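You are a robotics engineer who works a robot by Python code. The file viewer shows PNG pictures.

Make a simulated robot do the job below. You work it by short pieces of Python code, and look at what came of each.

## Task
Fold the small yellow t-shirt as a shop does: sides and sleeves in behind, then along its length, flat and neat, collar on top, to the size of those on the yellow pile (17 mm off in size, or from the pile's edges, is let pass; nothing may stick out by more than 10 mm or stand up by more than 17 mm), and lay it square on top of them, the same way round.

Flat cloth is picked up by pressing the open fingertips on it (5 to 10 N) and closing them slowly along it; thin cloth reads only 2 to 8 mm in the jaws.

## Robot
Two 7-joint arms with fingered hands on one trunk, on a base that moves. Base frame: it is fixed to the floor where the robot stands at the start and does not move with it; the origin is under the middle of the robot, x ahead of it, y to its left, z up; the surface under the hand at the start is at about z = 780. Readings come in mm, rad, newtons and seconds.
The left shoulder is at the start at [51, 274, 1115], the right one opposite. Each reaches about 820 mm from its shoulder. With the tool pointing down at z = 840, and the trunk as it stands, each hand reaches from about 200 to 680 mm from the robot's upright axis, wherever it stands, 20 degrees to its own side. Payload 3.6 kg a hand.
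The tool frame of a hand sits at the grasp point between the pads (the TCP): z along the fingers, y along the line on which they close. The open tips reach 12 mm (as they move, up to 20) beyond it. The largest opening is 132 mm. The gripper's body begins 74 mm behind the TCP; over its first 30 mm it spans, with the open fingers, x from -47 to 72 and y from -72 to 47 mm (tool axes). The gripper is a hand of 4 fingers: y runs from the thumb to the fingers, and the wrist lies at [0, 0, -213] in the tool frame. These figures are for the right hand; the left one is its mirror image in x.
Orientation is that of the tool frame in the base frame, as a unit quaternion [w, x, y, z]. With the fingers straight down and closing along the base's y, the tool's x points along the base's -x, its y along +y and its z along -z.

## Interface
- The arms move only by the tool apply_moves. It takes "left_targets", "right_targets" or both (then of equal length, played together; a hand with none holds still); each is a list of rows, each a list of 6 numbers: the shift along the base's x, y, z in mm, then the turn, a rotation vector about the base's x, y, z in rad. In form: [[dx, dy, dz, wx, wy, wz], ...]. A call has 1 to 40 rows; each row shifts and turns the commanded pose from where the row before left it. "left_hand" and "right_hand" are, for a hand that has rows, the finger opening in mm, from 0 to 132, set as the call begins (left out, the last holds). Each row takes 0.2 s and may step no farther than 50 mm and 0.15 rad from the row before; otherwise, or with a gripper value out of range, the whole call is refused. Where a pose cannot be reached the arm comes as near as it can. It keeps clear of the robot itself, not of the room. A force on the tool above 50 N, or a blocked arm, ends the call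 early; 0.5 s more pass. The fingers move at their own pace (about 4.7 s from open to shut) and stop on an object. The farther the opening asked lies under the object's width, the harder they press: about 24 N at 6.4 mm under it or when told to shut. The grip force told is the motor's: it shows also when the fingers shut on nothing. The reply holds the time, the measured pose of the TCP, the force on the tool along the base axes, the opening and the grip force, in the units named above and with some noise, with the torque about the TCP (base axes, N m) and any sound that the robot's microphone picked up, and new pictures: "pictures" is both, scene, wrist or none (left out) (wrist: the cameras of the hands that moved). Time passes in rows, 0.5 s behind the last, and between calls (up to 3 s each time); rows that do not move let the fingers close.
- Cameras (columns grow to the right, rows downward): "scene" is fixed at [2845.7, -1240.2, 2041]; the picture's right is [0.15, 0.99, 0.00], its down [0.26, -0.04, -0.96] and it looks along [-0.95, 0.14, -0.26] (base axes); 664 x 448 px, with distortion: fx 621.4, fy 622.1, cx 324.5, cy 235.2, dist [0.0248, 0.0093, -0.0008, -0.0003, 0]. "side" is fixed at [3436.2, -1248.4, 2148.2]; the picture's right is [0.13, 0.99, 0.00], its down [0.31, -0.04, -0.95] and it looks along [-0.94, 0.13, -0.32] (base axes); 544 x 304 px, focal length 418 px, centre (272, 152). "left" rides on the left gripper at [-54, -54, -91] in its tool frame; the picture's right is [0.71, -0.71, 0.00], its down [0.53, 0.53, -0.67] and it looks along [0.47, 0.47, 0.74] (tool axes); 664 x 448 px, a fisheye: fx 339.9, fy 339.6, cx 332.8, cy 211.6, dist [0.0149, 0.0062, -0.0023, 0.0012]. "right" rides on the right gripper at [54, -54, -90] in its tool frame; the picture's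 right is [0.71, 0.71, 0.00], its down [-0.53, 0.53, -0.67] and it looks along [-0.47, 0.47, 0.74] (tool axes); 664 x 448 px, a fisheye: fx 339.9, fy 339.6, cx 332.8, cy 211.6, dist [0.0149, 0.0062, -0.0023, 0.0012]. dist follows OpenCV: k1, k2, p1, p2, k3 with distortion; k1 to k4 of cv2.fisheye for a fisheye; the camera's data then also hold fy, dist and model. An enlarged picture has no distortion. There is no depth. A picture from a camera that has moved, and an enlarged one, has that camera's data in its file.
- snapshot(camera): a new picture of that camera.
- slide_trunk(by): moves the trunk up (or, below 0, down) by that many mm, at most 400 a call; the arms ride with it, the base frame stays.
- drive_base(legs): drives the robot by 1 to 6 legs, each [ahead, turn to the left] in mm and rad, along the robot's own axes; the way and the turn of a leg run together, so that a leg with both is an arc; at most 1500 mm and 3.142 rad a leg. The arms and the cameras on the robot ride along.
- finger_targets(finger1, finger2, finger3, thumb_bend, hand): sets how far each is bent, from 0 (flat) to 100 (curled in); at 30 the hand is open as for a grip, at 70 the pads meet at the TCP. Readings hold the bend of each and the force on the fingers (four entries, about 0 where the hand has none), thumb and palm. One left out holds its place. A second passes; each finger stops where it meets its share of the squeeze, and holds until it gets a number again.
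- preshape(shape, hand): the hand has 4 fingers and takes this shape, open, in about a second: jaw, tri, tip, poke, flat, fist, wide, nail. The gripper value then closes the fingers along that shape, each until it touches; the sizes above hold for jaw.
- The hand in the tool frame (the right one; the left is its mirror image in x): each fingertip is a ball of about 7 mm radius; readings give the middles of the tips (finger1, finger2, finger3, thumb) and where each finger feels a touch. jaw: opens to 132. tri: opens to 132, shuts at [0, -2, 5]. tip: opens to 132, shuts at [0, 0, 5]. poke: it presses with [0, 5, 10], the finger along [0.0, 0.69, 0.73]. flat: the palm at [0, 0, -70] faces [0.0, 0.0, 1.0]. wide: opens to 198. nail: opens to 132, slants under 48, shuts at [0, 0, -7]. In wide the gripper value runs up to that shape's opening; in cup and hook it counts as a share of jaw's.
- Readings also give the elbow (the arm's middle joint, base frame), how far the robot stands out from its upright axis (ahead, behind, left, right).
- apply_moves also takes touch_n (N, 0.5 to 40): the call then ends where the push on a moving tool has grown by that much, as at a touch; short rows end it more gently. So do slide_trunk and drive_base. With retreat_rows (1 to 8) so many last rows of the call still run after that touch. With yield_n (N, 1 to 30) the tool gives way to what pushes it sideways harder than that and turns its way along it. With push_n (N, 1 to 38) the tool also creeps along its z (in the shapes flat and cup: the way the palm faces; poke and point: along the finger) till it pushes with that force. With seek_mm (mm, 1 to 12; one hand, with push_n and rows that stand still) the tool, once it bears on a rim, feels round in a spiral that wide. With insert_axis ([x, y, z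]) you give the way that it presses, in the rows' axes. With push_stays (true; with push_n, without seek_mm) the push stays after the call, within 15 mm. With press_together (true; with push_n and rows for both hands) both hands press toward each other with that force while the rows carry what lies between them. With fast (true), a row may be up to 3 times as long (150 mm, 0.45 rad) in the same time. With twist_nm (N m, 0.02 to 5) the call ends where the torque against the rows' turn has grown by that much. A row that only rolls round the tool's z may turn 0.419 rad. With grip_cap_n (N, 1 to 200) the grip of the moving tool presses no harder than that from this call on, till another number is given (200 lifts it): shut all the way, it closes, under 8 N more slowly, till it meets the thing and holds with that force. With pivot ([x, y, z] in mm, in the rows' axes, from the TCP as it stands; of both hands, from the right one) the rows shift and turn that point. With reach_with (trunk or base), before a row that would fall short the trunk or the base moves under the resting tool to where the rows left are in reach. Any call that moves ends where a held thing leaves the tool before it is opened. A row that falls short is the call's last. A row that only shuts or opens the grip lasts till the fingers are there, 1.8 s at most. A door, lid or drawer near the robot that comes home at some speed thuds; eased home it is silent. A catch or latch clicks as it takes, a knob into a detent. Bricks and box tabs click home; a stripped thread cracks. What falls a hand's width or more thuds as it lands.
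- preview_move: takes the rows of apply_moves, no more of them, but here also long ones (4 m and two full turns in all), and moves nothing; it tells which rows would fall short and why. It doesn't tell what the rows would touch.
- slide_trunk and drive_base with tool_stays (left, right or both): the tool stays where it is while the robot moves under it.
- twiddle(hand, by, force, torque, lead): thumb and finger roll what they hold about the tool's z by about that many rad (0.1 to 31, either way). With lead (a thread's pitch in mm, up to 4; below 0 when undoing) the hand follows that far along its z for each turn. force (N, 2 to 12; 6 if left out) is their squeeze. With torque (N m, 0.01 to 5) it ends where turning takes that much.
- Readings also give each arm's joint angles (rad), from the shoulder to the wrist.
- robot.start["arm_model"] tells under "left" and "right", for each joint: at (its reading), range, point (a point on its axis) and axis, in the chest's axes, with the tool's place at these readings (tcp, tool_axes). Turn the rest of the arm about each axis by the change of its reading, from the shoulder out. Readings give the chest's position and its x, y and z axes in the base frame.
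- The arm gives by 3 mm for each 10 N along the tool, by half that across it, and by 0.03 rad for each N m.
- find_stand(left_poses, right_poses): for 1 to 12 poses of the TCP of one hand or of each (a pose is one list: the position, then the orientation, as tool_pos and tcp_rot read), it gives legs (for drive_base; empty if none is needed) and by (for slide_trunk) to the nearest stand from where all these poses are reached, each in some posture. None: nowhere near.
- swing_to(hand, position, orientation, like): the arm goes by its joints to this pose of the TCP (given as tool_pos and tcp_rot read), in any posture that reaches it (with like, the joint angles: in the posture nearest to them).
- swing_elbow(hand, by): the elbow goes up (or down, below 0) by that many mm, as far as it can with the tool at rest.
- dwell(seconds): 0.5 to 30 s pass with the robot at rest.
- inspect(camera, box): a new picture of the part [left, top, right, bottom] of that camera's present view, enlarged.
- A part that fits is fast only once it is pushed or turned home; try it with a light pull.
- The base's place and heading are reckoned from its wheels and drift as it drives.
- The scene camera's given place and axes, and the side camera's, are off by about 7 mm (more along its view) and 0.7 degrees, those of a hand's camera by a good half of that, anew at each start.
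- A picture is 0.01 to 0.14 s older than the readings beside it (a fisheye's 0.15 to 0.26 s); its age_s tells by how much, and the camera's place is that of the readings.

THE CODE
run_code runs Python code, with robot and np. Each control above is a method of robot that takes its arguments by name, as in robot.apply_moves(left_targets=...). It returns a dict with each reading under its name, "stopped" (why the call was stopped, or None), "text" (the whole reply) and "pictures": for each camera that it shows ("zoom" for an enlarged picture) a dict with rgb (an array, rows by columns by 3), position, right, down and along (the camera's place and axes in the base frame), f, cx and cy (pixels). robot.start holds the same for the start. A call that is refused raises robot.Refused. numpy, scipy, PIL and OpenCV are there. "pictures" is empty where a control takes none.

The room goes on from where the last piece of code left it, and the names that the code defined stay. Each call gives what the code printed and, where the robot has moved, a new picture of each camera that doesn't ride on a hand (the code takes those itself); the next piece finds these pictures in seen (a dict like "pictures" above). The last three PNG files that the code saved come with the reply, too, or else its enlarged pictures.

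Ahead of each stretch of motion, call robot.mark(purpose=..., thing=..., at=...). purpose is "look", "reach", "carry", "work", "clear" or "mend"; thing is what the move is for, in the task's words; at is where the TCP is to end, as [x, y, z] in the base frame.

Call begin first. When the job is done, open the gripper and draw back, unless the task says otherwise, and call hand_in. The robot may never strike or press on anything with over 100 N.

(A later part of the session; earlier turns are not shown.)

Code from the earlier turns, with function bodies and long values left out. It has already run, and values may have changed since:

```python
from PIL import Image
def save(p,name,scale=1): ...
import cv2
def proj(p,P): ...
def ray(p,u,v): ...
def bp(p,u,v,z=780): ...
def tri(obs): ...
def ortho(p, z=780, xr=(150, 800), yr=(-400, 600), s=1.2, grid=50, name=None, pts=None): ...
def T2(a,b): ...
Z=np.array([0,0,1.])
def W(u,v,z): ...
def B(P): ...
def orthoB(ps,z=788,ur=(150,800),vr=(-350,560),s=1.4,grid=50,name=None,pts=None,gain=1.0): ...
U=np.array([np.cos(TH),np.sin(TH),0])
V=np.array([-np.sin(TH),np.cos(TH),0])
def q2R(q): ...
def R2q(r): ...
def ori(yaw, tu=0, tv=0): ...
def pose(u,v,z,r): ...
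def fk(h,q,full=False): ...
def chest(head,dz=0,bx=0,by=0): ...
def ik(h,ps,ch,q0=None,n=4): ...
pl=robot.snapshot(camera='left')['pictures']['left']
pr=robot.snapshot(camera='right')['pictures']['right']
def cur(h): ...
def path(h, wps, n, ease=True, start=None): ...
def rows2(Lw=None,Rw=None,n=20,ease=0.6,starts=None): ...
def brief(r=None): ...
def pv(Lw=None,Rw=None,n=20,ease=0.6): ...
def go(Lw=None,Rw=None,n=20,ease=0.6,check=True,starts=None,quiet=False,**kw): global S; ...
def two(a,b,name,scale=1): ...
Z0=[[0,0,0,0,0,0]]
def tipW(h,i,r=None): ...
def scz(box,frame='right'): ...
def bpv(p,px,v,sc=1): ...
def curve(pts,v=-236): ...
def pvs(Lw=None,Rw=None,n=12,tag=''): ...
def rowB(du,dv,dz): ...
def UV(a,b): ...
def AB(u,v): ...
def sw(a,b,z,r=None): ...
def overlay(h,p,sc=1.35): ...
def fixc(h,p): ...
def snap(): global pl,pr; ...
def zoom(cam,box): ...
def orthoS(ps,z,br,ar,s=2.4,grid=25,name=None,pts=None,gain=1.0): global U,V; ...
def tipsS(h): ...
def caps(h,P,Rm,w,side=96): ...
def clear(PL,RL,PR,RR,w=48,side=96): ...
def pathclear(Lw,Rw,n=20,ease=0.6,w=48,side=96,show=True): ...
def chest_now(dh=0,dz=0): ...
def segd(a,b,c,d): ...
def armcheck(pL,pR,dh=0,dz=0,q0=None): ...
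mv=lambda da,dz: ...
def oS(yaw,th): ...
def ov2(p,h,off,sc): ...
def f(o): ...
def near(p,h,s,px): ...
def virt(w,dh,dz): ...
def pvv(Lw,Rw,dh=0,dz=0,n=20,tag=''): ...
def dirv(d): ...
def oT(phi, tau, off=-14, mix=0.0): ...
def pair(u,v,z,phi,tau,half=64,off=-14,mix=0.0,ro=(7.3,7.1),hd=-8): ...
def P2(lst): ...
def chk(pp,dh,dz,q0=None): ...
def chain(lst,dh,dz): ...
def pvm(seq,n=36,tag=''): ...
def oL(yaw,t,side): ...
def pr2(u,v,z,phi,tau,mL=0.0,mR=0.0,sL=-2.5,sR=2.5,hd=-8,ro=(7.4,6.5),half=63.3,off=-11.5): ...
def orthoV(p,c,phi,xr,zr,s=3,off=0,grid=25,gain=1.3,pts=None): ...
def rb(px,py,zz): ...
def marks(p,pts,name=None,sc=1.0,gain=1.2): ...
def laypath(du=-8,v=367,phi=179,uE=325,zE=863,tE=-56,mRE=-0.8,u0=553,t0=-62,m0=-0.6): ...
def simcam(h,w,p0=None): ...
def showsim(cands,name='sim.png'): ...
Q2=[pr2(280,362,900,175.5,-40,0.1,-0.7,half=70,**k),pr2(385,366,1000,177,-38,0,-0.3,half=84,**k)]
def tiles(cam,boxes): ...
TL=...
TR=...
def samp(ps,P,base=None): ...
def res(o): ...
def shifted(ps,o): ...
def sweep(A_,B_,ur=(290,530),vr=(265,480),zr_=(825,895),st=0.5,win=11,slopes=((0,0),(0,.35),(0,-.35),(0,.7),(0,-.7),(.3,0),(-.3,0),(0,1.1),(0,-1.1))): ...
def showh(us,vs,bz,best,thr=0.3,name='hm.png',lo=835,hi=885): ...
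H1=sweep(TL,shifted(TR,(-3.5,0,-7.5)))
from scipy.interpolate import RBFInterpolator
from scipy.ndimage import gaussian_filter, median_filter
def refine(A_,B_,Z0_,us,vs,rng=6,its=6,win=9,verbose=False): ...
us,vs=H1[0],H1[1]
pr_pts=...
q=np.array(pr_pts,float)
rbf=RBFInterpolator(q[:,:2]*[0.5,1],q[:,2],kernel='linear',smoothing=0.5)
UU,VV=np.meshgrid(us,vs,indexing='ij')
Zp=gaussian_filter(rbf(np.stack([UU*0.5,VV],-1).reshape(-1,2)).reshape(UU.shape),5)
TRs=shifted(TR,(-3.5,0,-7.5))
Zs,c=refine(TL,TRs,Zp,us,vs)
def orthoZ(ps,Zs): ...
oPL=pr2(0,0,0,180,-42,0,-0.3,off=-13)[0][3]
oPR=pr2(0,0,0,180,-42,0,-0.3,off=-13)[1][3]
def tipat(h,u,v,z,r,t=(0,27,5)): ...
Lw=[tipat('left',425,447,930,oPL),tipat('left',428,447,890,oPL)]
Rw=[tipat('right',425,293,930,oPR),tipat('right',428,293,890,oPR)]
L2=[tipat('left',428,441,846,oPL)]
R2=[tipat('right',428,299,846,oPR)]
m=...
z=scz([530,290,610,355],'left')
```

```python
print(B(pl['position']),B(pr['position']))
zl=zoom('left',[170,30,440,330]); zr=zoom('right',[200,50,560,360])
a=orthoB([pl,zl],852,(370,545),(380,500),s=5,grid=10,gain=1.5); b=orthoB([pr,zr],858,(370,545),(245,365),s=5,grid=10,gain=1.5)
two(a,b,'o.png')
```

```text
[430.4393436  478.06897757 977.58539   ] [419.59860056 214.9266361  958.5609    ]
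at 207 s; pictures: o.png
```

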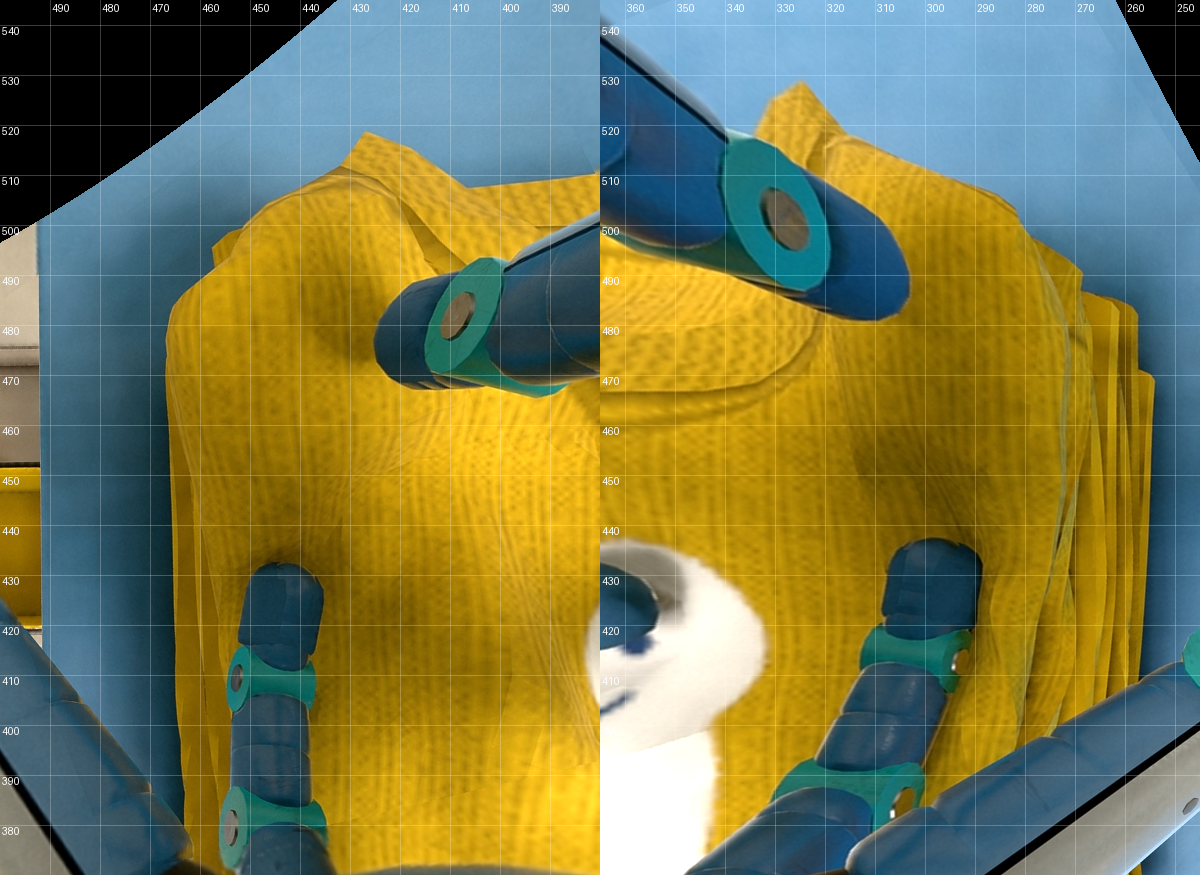

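```python
go([tipat('left',428,441,838,oPL)],[tipat('right',428,299,838,oPR)],n=4,ease=0,touch_n=3)
print([B(tipW(h,1)).round(1) for h in ('left','right')])
Lw=[tipat('left',430,442,884,oPL),tipat('left',462,450,893,oPL),tipat('left',482,456,887,oPL)]; Rw=[tipat('right',430,298,884,oPR),tipat('right',460,290,893,oPR),tipat('right',478,285,887,oPR)]
L2=[tipat('left',482,447,848,oPL)]; R2=[tipat('right',478,294,848,oPR)]
o=pathclear(Lw+L2,Rw+R2,n=12,w=40,side=96); pvs(Lw+L2,Rw+R2,n=14)
assert min(o)[0]>5
go(Lw,Rw,n=7,quiet=True)
snap(); two(pl,pr,'h0.png',1.3); plm,prm=pl,pr
go(L2,R2,n=8,ease=0.3,touch_n=3)
print([B(tipW(h,1)).round(1) for h in ('left','right')])
snap(); two(pl,pr,'h.png',1.3)
print(B(pl['position']),B(pr['position']))
a=orthoB([pl],850,(400,545),(380,500),s=5,grid=10,gain=1.5); b=orthoB([pr],856,(400,545),(245,365),s=5,grid=10,gain=1.5)
two(a,b,'o.png')
```

```text
t 212.4 stopped: None
  left [444.4 435.4 860.3] yaw 163.9 z [ 0.66 -0.04 -0.75] F [-0.1 -0.9  1.7] w 39.4 grip 0.0 ff [0.0, 0.0, 0.0, 0.0, 0.1, 0.1]
     tips [[-95.2, 0.0, -7.7], [-0.3, 26.0, 4.6], [91.8, 0.3, -5.8], [0.1, -26.6, 5.3]] q [ 1.54  0.42 -1.49  1.07 -1.45  0.62 -0.26]
  right [447.2 291.6 866.7] yaw 160.7 z [ 0.67  0.08 -0.73] F [-2.4  0.4  2.6] w 38.7 grip 0.2 ff [0.0, 0.0, 0.1, 0.0, 0.1, 0.1]
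     tips [[93.5, -0.4, -8.2], [0.4, 25.5, 4.9], [-94.1, 0.4, -8.4], [0.3, -26.4, 6.0]] q [ 1.83  0.45 -1.83  1.66  1.24 -1.57 -0.36]
[array([428.6, 441. , 839.9]), array([431.9, 298.1, 846.7])]
[13.8, 13.9, 14.1, 14.5, 15.0, 15.7, 16.8, 17.9, 18.7, 18.3, 17.3, 15.8, 14.5] (13.8, 'f+x', 'f-x') (14.5, 'f+x', 'f-x')
 every row is in reach
t 216.5 stopped: None
  left [498.3 441.7 869.4] yaw 163.9 z [ 0.66 -0.03 -0.75] F [-0.2 -0.8  1. ] w 40.6 grip 0.1 ff [0.1, 0.0, 0.1, 0.1, 0.1, 0.1]
     tips [[-95.2, 0.0, -7.7], [-0.4, 27.4, 5.2], [91.8, 0.3, -5.8], [0.1, -26.6, 5.3]] q [ 1.56  0.15 -1.37  0.59 -1.31  0.74 -0.55]
  right [497.2 287.  876.8] yaw 160.7 z [ 0.68  0.09 -0.73] F [-2.5  0.1  0.9] w 38.1 grip 0.0 ff [0.0, 0.1, 0.0, 0.0, 0.0, 0.1]
     tips [[95.2, -0.5, -7.9], [-0.3, 26.0, 5.6], [-94.1, 0.4, -8.4], [0.3, -26.4, 6.0]] q [ 1.82  0.56 -1.85  1.67  1.21 -1.52 -0.45]
[array([482. , 447.7, 847.6]), array([482.2, 294.3, 856.1])]
[483.38897405 483.13962732 979.37136   ] [468.77463528 209.37582501 960.1526    ]
at 217 s; pictures: scene, side, h0.png, h.png, o.png
```

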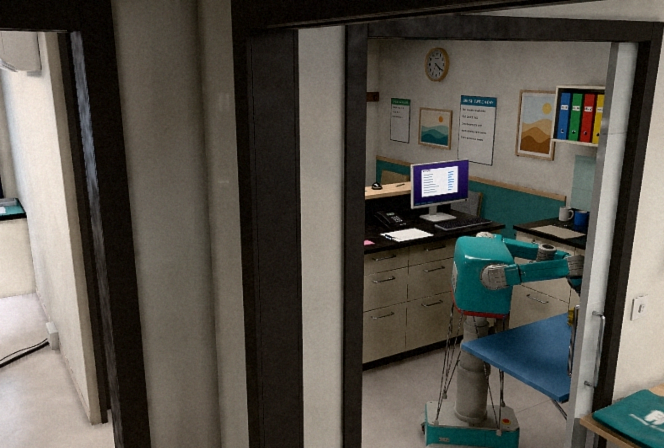

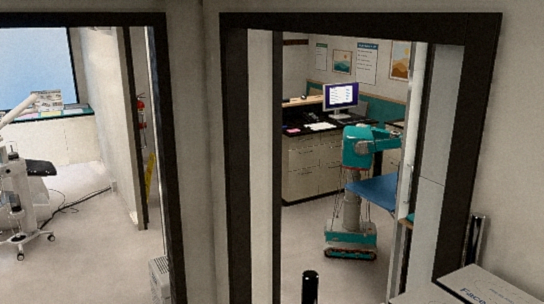

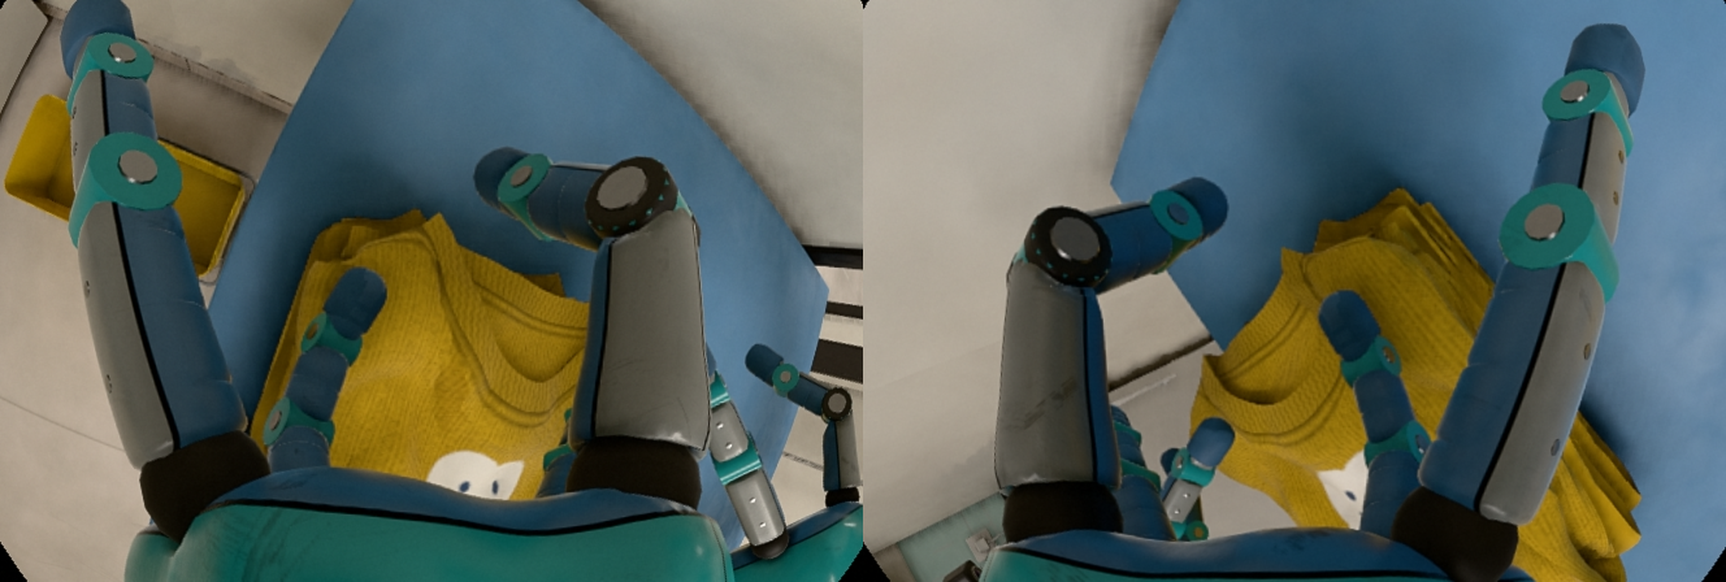

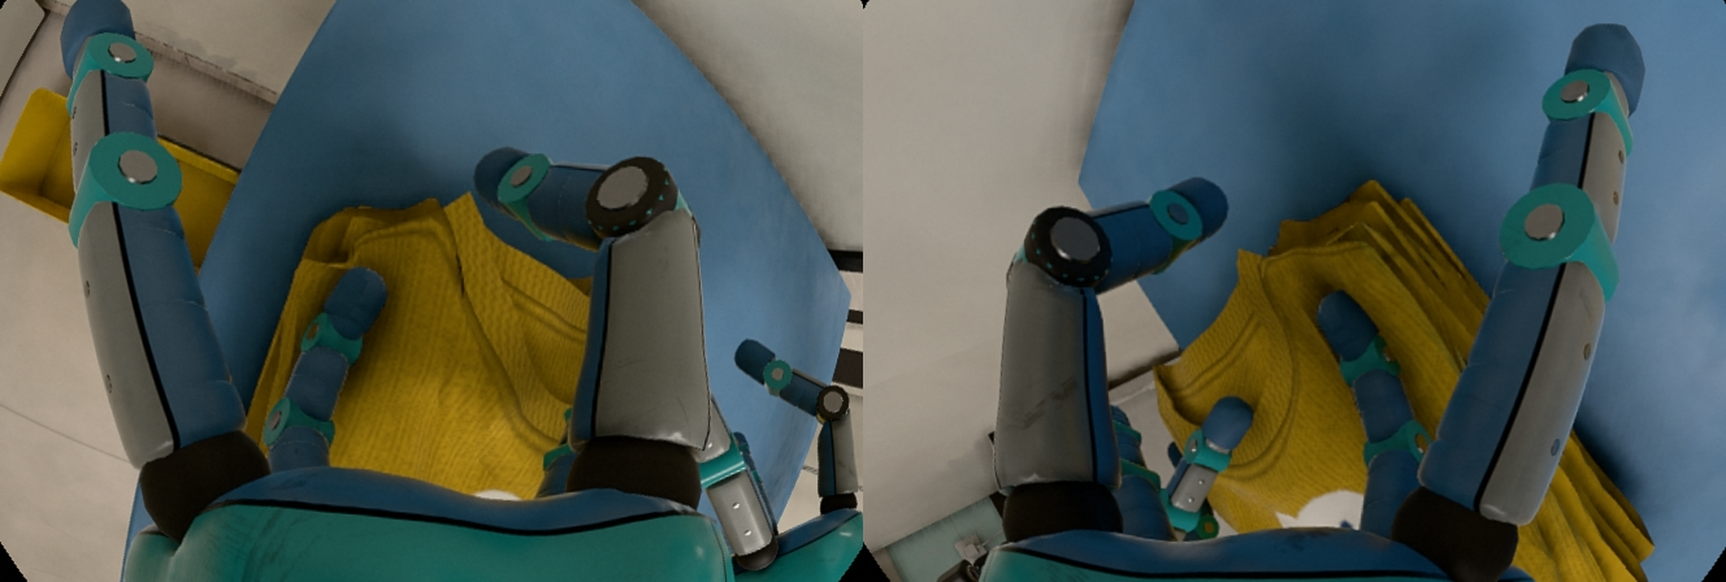

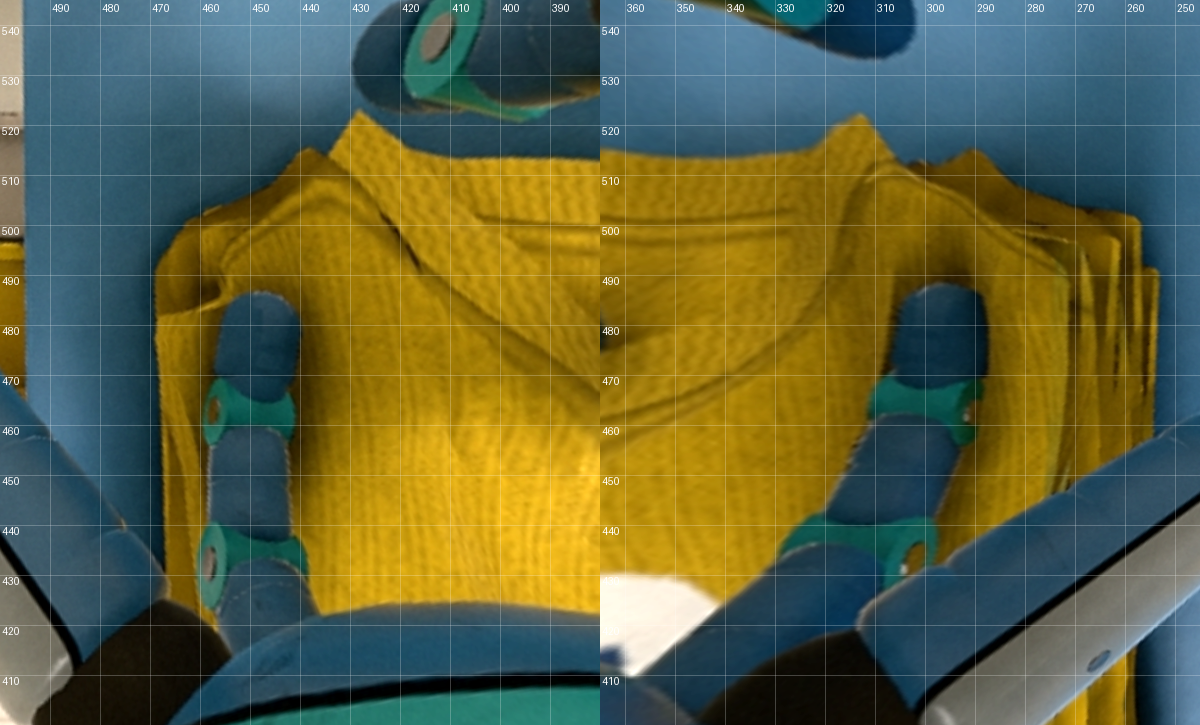

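```python
go([tipat('left',482,446,839,oPL)],[tipat('right',478,295,839,oPR)],n=3,ease=0,touch_n=3)
S=robot.apply_moves(left_targets=Z0*3,right_targets=Z0*3)
robot.mark(purpose='clear',thing='folded yellow t-shirt on the yellow pile',at=[float(x) for x in W(*Q2[-1][0][:3])])
Lw=[tipat('left',480,446,890,oPL),Q2[-1][0]]; Rw=[tipat('right',476,295,890,oPR),Q2[-1][1]]
o=pathclear(Lw,Rw,n=10,w=60,side=96); assert min(o)[0]>5
go(Lw,Rw,n=11,left_hand=100,right_hand=100)
robot.dwell(seconds=1.0)
snap(); two(pl,pr,'h.png',1.3)
TL2=tiles('left',[[210,20,370,128],[300,20,460,128],[210,110,370,218],[330,110,490,218],[210,210,370,318],[310,210,470,318]])
TR2=tiles('right',[[245,25,405,133],[360,25,520,133],[245,120,405,228],[370,120,530,228],[290,210,450,318],[380,200,540,308]])
a=orthoB([pl]+TL2,855,(270,560),(240,500),s=3,grid=25,gain=1.3); b=orthoB([pr]+TR2,863,(270,560),(240,500),s=3,grid=25,gain=1.3)
two(a,b,'o.png')
H2=sweep(TL2,shifted(TR2,(-3.5,0,-7.5))); showh(*H2)
```

```text
t 217.5 stopped: None
  left [498.4 440.7 860.3] yaw 164.0 z [ 0.66 -0.04 -0.75] F [-0.4 -0.6  2.2] w 39.0 grip 0.0 ff [0.0, 0.0, 0.0, 0.0, 0.0, 0.1]
     tips [[-95.2, 0.0, -7.7], [-0.1, 25.2, 4.9], [91.8, 0.3, -5.8], [0.1, -26.6, 5.3]] q [ 1.55  0.13 -1.35  0.54 -1.3   0.75 -0.6 ]
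  right [498.1 288.  868. ] yaw 160.4 z [ 0.67  0.08 -0.73] F [-2.6 -0.   2.3] w 38.7 grip 0.1 ff [0.0, 0.0, 0.0, 0.1, 0.1, 0.0]
     tips [[95.2, -0.5, -7.9], [-0.3, 26.0, 5.6], [-94.1, 0.4, -8.4], [0.3, -26.4, 6.0]] q [ 1.81  0.55 -1.86  1.65  1.2  -1.52 -0.44]
[14.7, 14.5, 14.3, 14.1, 15.6, 17.6, 19.7, 21.9, 23.9, 25.5, 26.5] (14.1, 'f+x', 'f-x') (26.5, 'f+x', 'f-x')
t 222.2 stopped: None
  left [389.6 449.9 999.9] yaw 159.3 z [ 0.61 -0.07 -0.79] F [-0.2 -1.   0.3] w 100.2 grip 0.1 ff [0.1, 0.1, 0.0, 0.0, 0.0, 0.0]
     tips [[-95.2, 0.0, -7.7], [0.0, 56.9, 4.7], [91.4, -0.4, -4.4], [0.1, -56.3, 5.0]] q [ 1.73  0.67 -1.39  1.27 -1.3   0.91 -0.32]
  right [ 385.   285.9 1007.8] yaw 156.9 z [ 0.62  0.06 -0.78] F [-2.4  0.3  0.6] w 101.6 grip 0.1 ff [0.0, 0.0, 0.0, 0.0, 0.1, 0.0]
     tips [[95.2, -0.5, -7.9], [-0.1, 56.7, 5.1], [-94.1, 0.4, -8.4], [-0.3, -56.5, 4.6]] q [ 2.08  0.49 -1.63  1.67  1.56 -1.74 -0.38]
at 223 s; pictures: scene, side, h.png, o.png, hm.png
```

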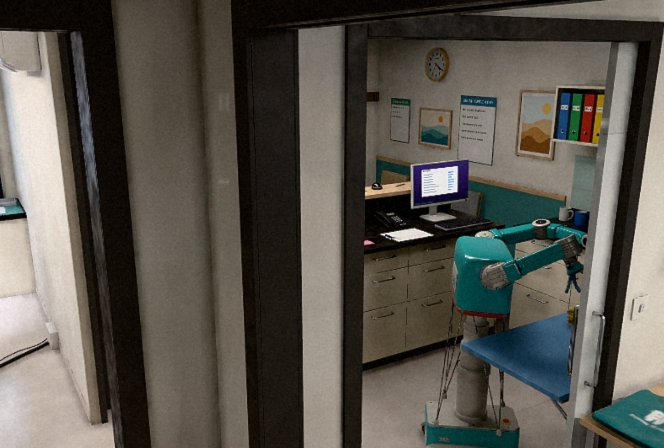

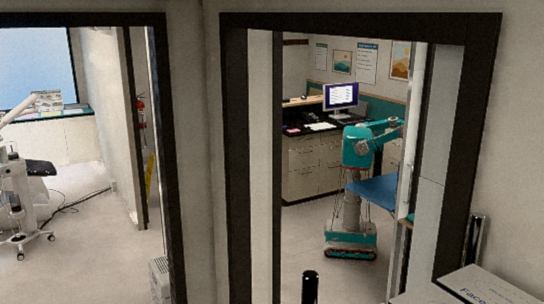

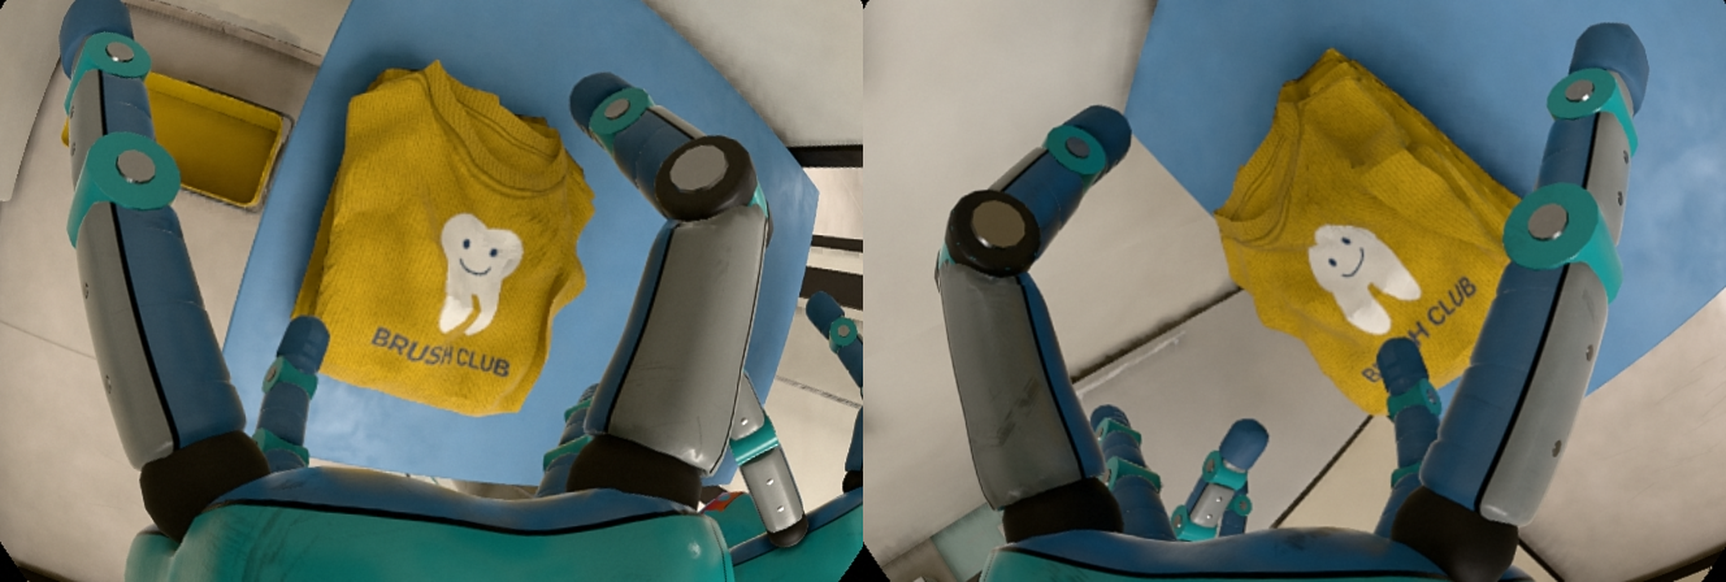

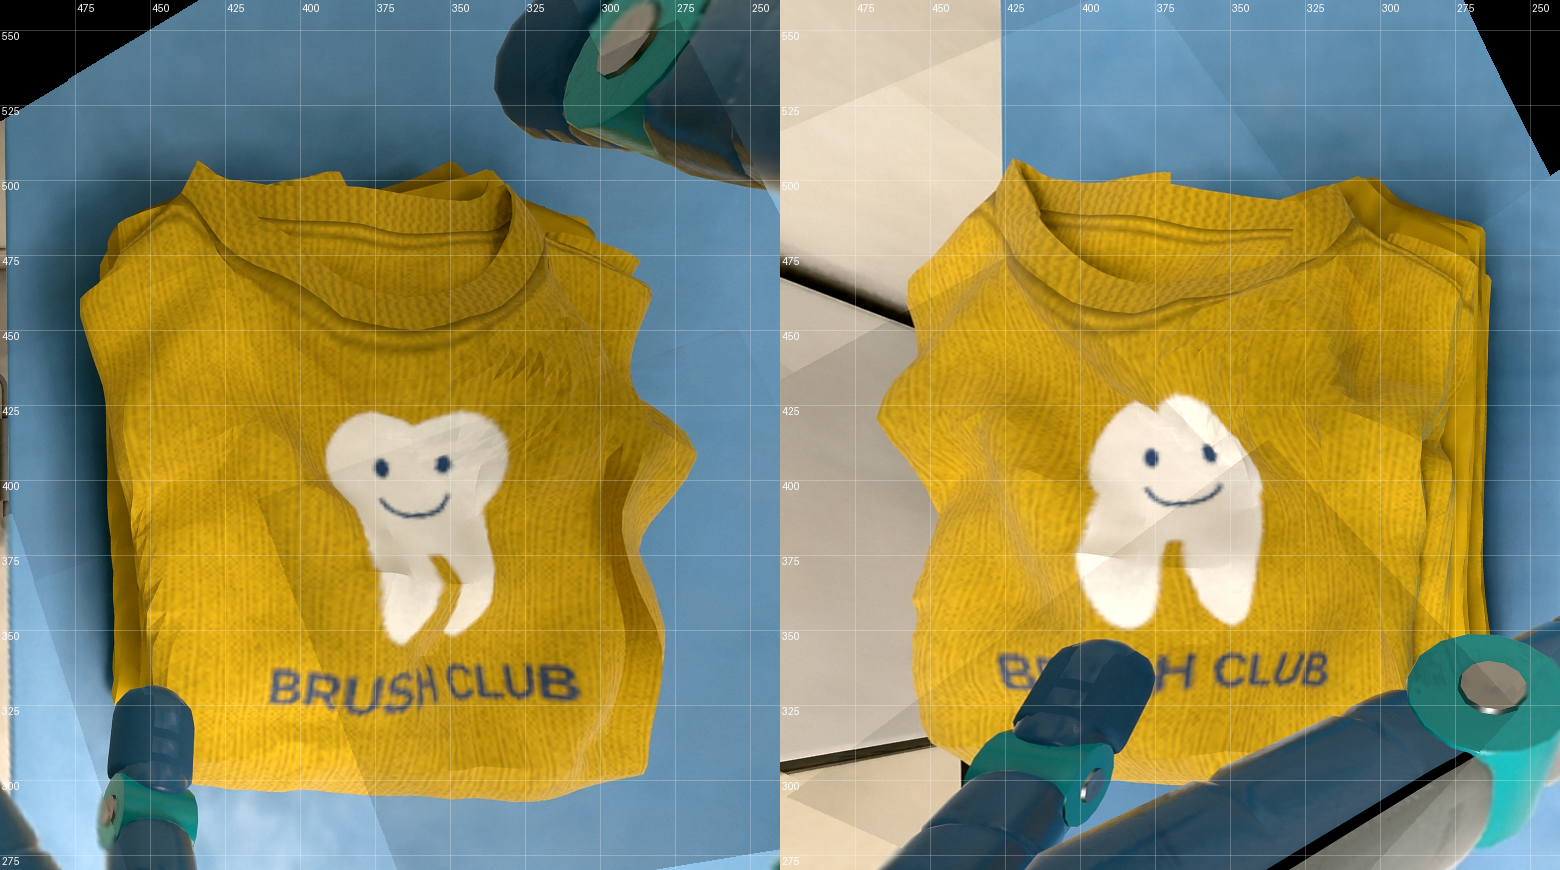

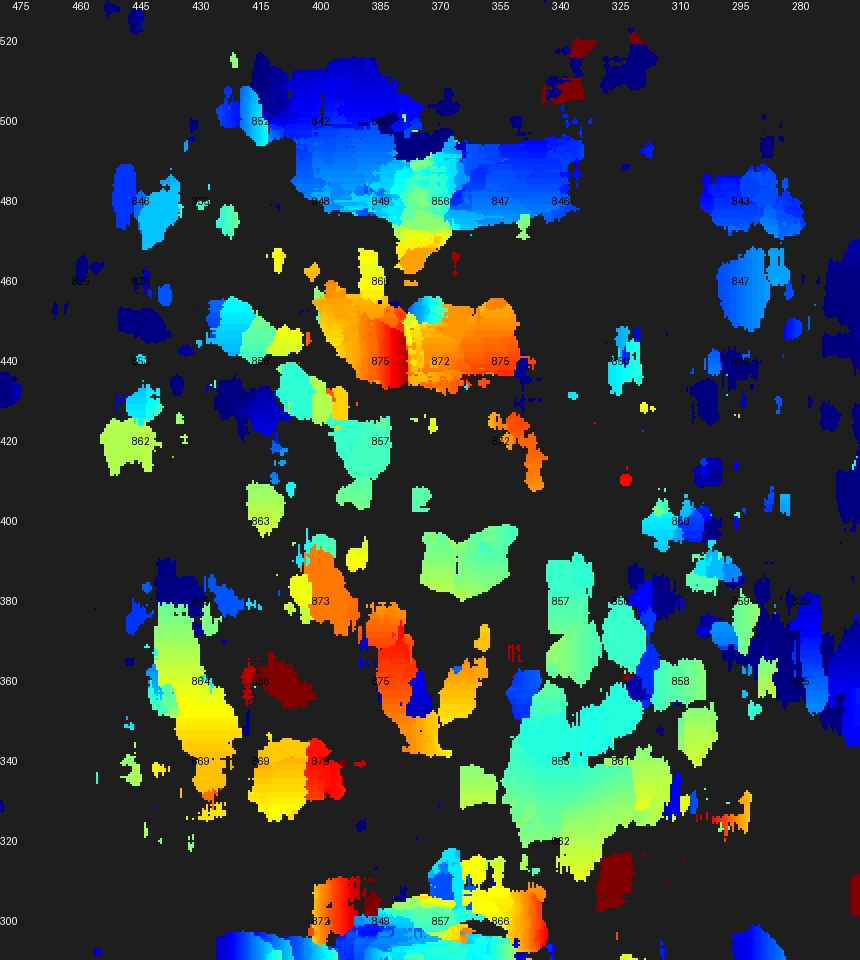

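```python
pl2,pr2_=pl,pr
zl2=zoom('left',[210,30,480,330]); zr2=zoom('right',[245,25,545,325])
za,zb=dict(zl2),dict(zr2)
for q in (za,zb):
    g=np.asarray(q['rgb']).astype(float); q['rgb']=np.clip((g-25)*1.65,0,255)
two(za,zb,'z.png',1.4)
def prior(H,thr=0.3,extra=()):
    us,vs,bz,best=H; pts=list(extra)
    q=np.array(pts,float); rbf=RBFInterpolator(q[:,:2]*[0.7,1],q[:,2],kernel='linear',smoothing=0.5)
    return gaussian_filter(rbf(np.stack([UU*0.7,VV],-1).reshape(-1,2)).reshape(UU.shape),5)
ex=[(505,400,841),(485,400,848),(485,355,847),(480,295,843),(460,295,847),(480,445,846),(475,438,851),(450,422,852),(447,410,864),(445,395,871),(440,370,872),(440,355,875),(435,405,858),(420,388,857),(420,445,862),(403,412,863),(390,362,861),(380,338,857),(370,325,858),(360,308,858),(340,340,855),(322,335,862),(335,320,864),(375,435,860),(345,428,869),(335,410,869),(380,398,873),(360,382,873),(345,375,868),(415,348,872),(440,325,853),(400,305,855),(410,295,868),(375,293,858),(345,295,866),(305,360,866),(305,420,864),(460,375,868),(450,450,846),(390,448,856),(435,295,848)]
TR2s=shifted(TR2,(-3.5,0,-7.5))
Zs2,c2=refine(TL2,TR2s,prior(H2,extra=ex),us,vs,rng=7,its=7)
showh(us,vs,Zs2,c2,thr=0.2); two(orthoZ(TL2,Zs2),orthoZ(TR2s,Zs2),'o.png')
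m=(UU>302)&(UU<495)&(VV>285)&(VV<455); print((c2[m]>0.2).mean(),np.percentile(Zs2[m],[10,25,50,75,90,99,100]))
```

```text
0.5672911159636823 [848.14066052 855.05251238 860.62289913 866.69243594 871.15330365
 876.59479249 888.88290168]
at 223 s; pictures: z.png, hm.png, o.png
```

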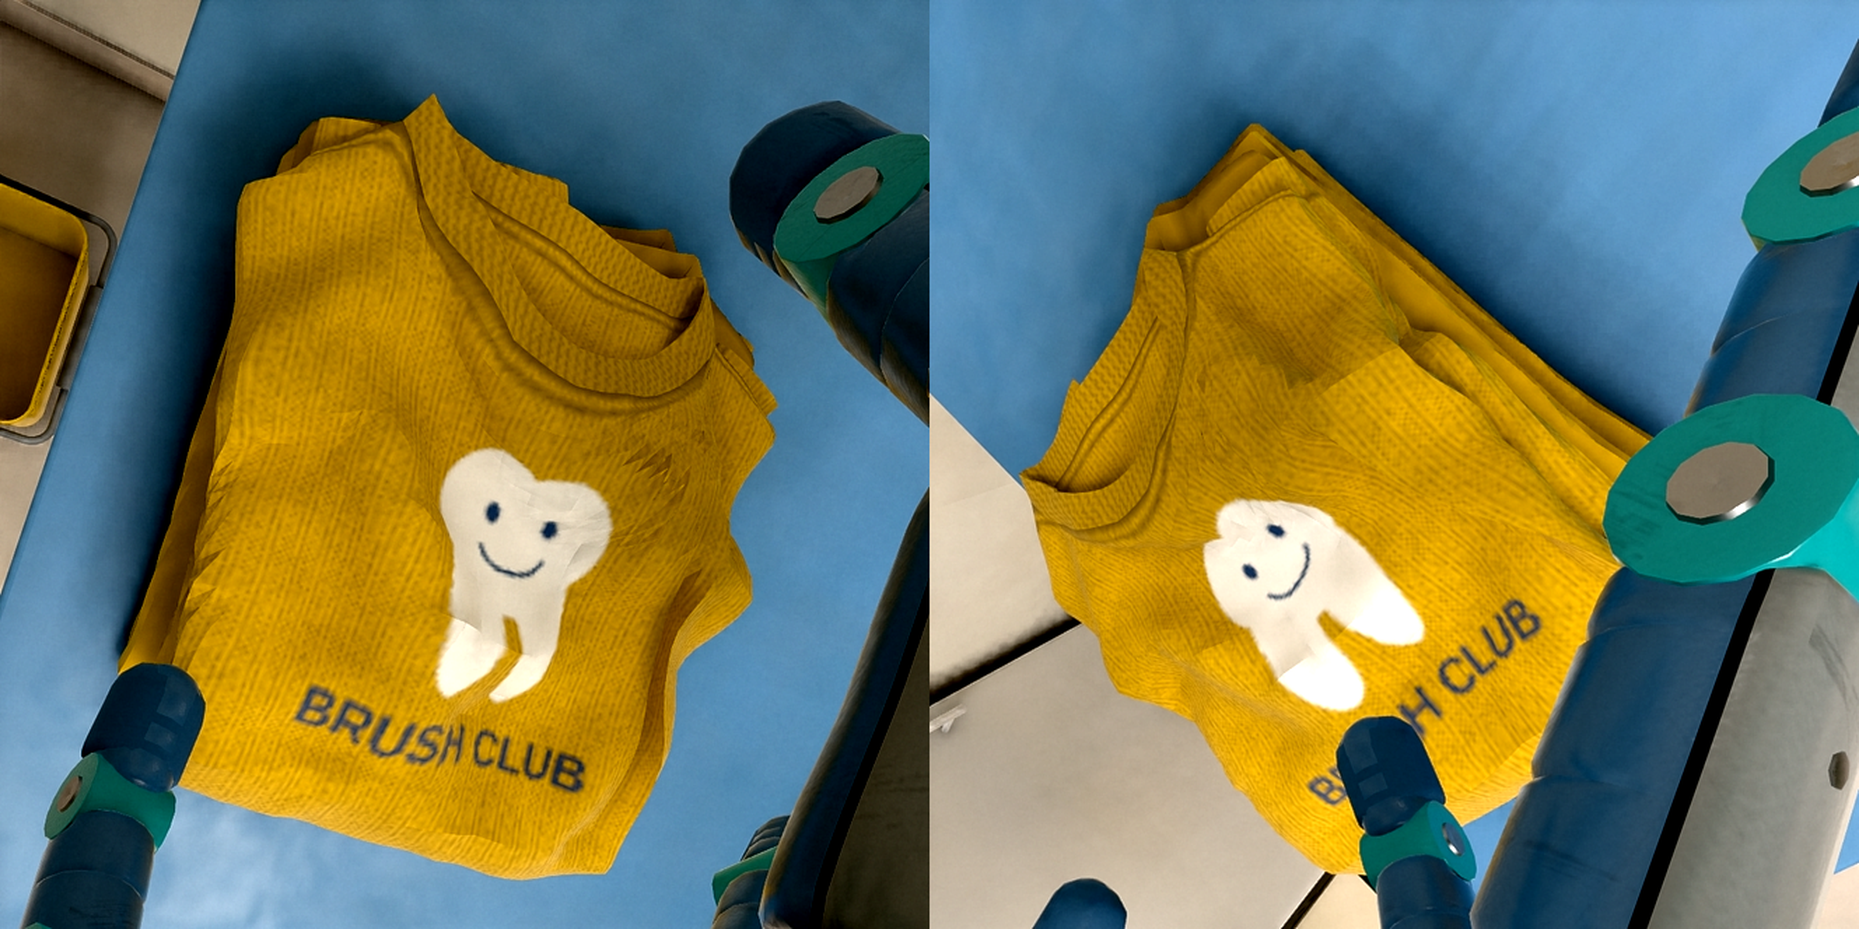

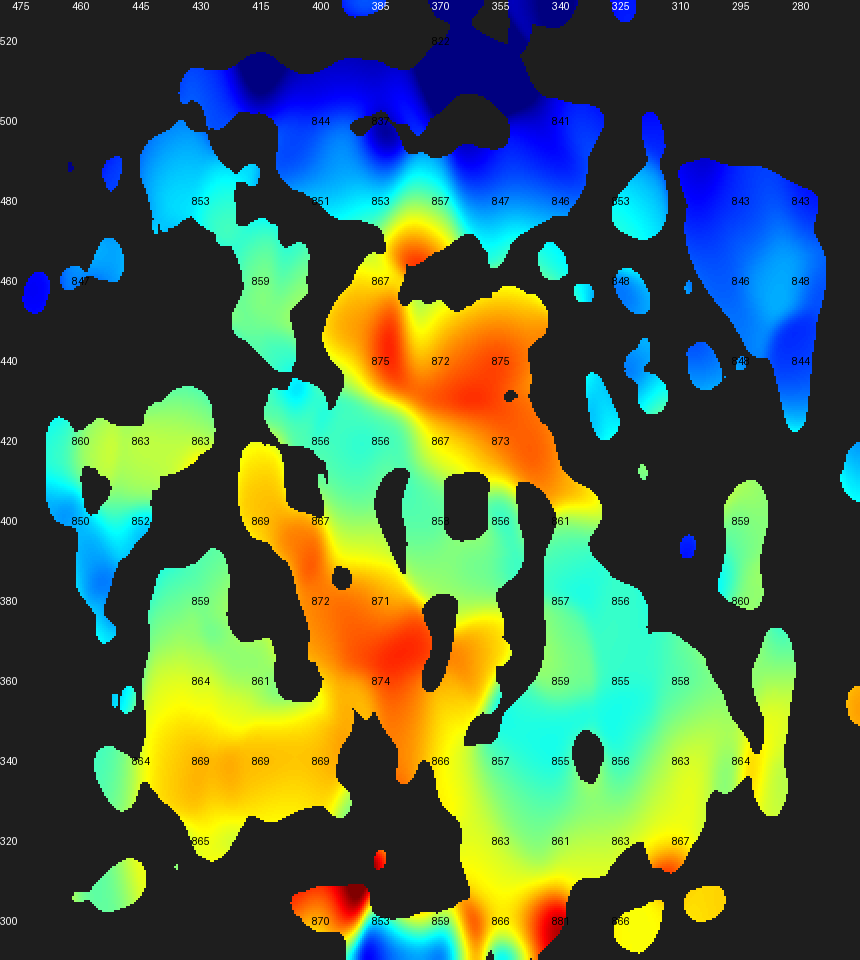

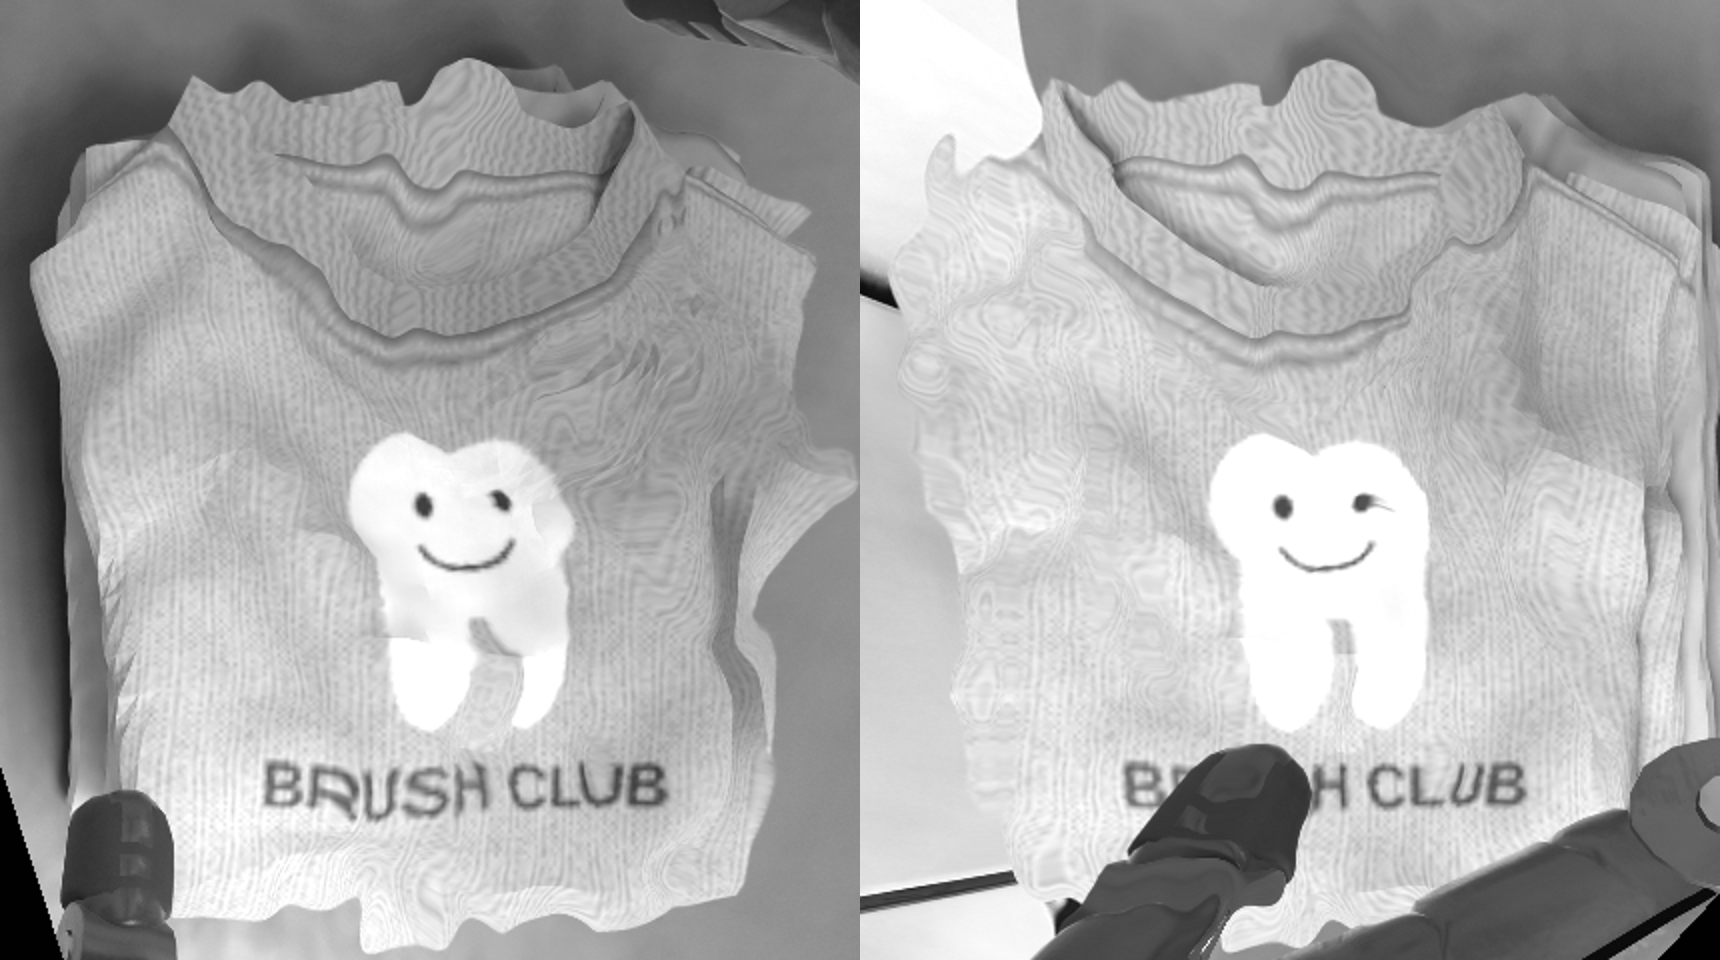

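```python
T100=(0,57,5)
tl=lambda u,v,z: tipat('left',u,v,z,oPL,T100)
tr_=lambda u,v,z: tipat('right',u,v,z,oPR,T100)
La=[tl(448,449,900),tl(460,448,862)]; Ra=[tr_(446,294,900),tr_(456,297,862)]
Lb=[tl(460,448,839)]; Rb=[tr_(456,297,839)]
Lc=[tl(479,441,839)]; Rc=[tr_(477,294,839)]
o=pathclear(La+Lb+Lc,Ra+Rb+Rc,n=14,w=100,side=96); pvs(La+Lb+Lc+[tl(479,441,885)],Ra+Rb+Rc+[tr_(477,294,885)],n=24); armcheck(pose(*Lc[0]),pose(*Rc[0]))
for w,m in ((Lc[0],1),(Rc[0],-1)): print(np.round(w[:3]),[np.round(B(W(*w[:3])+w[3].apply(t))).astype(int).tolist() for t in ([0,57,5],[0,61,-32],[96*m,0,-9],[-96*m,0,-9])])
```

```text
[25.7, 25.6, 25.3, 24.8, 23.9, 22.6, 21.0, 18.7, 16.3, 14.8, 14.0, 14.0, 14.0, 14.3, 14.7] (14.0, 'f+x', 'f-x') (14.7, 'f+x', 'f-x')
 every row is in reach
dh 0.00 err 0 0 j2 -0.04 0.62 j4 0.24 1.69 j7 -0.75 -0.48 | Lfore-Rhand 158 Rfore-Lhand 176 fore-fore 158 elbows [ 118.  310. 1071.] [ 506.   46. 1186.]
[517. 429. 880.] [[479, 441, 839], [452, 443, 864], [494, 336, 876], [529, 523, 897]]
[519. 279. 887.] [[480, 294, 846], [453, 292, 871], [525, 371, 916], [500, 186, 871]]
at 223 s; pictures: scene, side
```

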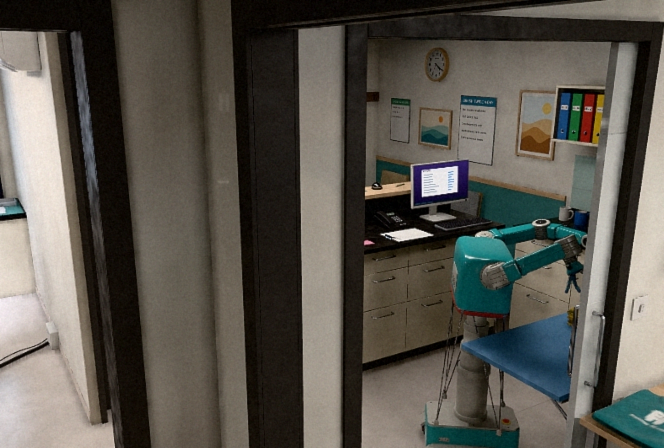

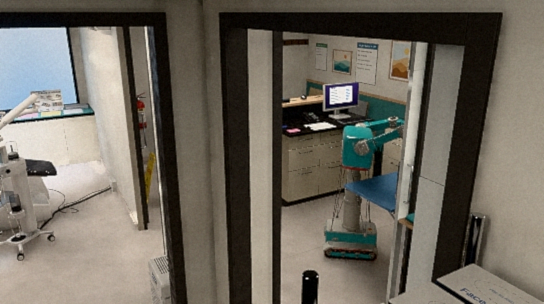

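```python
oPL=pr2(0,0,0,180,-50,0,-0.3,off=-13)[0][3]; oPR=pr2(0,0,0,180,-48,0,-0.3,off=-13)[1][3]
La=[tl(448,449,900),tl(460,448,862)]; Ra=[tr_(446,294,900),tr_(456,297,862)]
Lb=[tl(460,448,839)]; Rb=[tr_(456,297,839)]
Lc=[tl(479,441,839)]; Rc=[tr_(477,294,839)]
o=pathclear(La+Lb+Lc,Ra+Rb+Rc,n=14,w=100,side=96); pvs(La+Lb+Lc+[tl(479,441,885)],Ra+Rb+Rc+[tr_(477,294,885)],n=24); armcheck(pose(*Lc[0]),pose(*Rc[0]))
assert min(o)[0]>5
robot.mark(purpose='mend',thing='smooth the chest of the folded yellow t-shirt',at=[float(x) for x in W(*Lc[0][:3])])
go(La+Lb,Ra+Rb,n=13)
snap(); a0=orthoB([pl],847,(400,545),(380,500),s=4,grid=10,gain=1.5); b0=orthoB([pr],853,(400,545),(245,365),s=4,grid=10,gain=1.5)
two(a0,b0,'o0.png')
go(Lc,Rc,n=6)
print([B(tipW(h,1)).round(1) for h in ('left','right')])
snap(); two(pl,pr,'h.png',1.3)
a=orthoB([pl],847,(400,545),(380,500),s=4,grid=10,gain=1.5); b=orthoB([pr],853,(400,545),(245,365),s=4,grid=10,gain=1.5)
two(a,b,'o.png')
```

```text
[25.7, 25.7, 25.6, 25.3, 24.6, 23.6, 22.1, 20.1, 18.0, 16.7, 16.0, 16.0, 16.0, 16.3, 16.6] (16.0, 'f+x', 'f-x') (16.6, 'f+x', 'f-x')
 every row is in reach
dh 0.00 err 0 0 j2 0.21 0.57 j4 0.73 1.7 j7 -0.49 -0.42 | Lfore-Rhand 174 Rfore-Lhand 178 fore-fore 174 elbows [  70.  374. 1066.] [ 498.   56. 1179.]
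t 226.2 stopped: None
  left [491.8 435.6 884.8] yaw 161.5 z [ 0.76 -0.04 -0.65] F [-0.5 -1.4  1.4] w 99.0 grip 0.0 ff [0.1, 0.0, 0.0, 0.0, 0.0, 0.1]
     tips [[-95.2, 0.0, -7.7], [-0.1, 55.9, 5.4], [92.3, 0.1, -5.6], [0.1, -56.3, 5.0]] q [ 1.53  0.3  -1.4   0.88 -1.4   0.56 -0.39]
  right [492.5 281.8 890.6] yaw 157.5 z [ 0.75  0.09 -0.66] F [-2.9  0.4  1.3] w 101.3 grip 0.0 ff [0.1, 0.0, 0.0, 0.1, 0.1, 0.0]
     tips [[95.2, -0.5, -7.9], [0.3, 56.8, 4.7], [-94.1, 0.4, -8.4], [-0.3, -56.5, 4.6]] q [ 1.87  0.53 -1.89  1.7   1.19 -1.59 -0.37]
t 229.7 stopped: None
  left [511.4 428.9 884.5] yaw 161.5 z [ 0.76 -0.04 -0.65] F [-0.6 -0.9  0.8] w 100.0 grip 0.1 ff [0.1, 0.0, 0.1, 0.0, 0.0, 0.0]
     tips [[-94.6, 0.5, -9.0], [0.1, 56.7, 4.8], [92.3, 0.1, -5.6], [0.1, -56.3, 5.0]] q [ 1.54  0.21 -1.36  0.74 -1.36  0.59 -0.48]
  right [514.7 278.1 889.5] yaw 158.3 z [ 0.75  0.08 -0.66] F [-2.8  0.8  0.8] w 100.3 grip 0.1 ff [0.0, 0.1, 0.0, 0.0, 0.0, 0.1]
     tips [[94.4, -0.1, -9.1], [0.4, 57.5, 4.9], [-94.1, 0.4, -8.4], [-0.3, -56.5, 4.6]] q [ 1.86  0.57 -1.9   1.7   1.17 -1.57 -0.42]
[array([479.4, 440.5, 839. ]), array([480.7, 293.1, 845.4])]
at 230 s; pictures: scene, side, o0.png, h.png, o.png
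```

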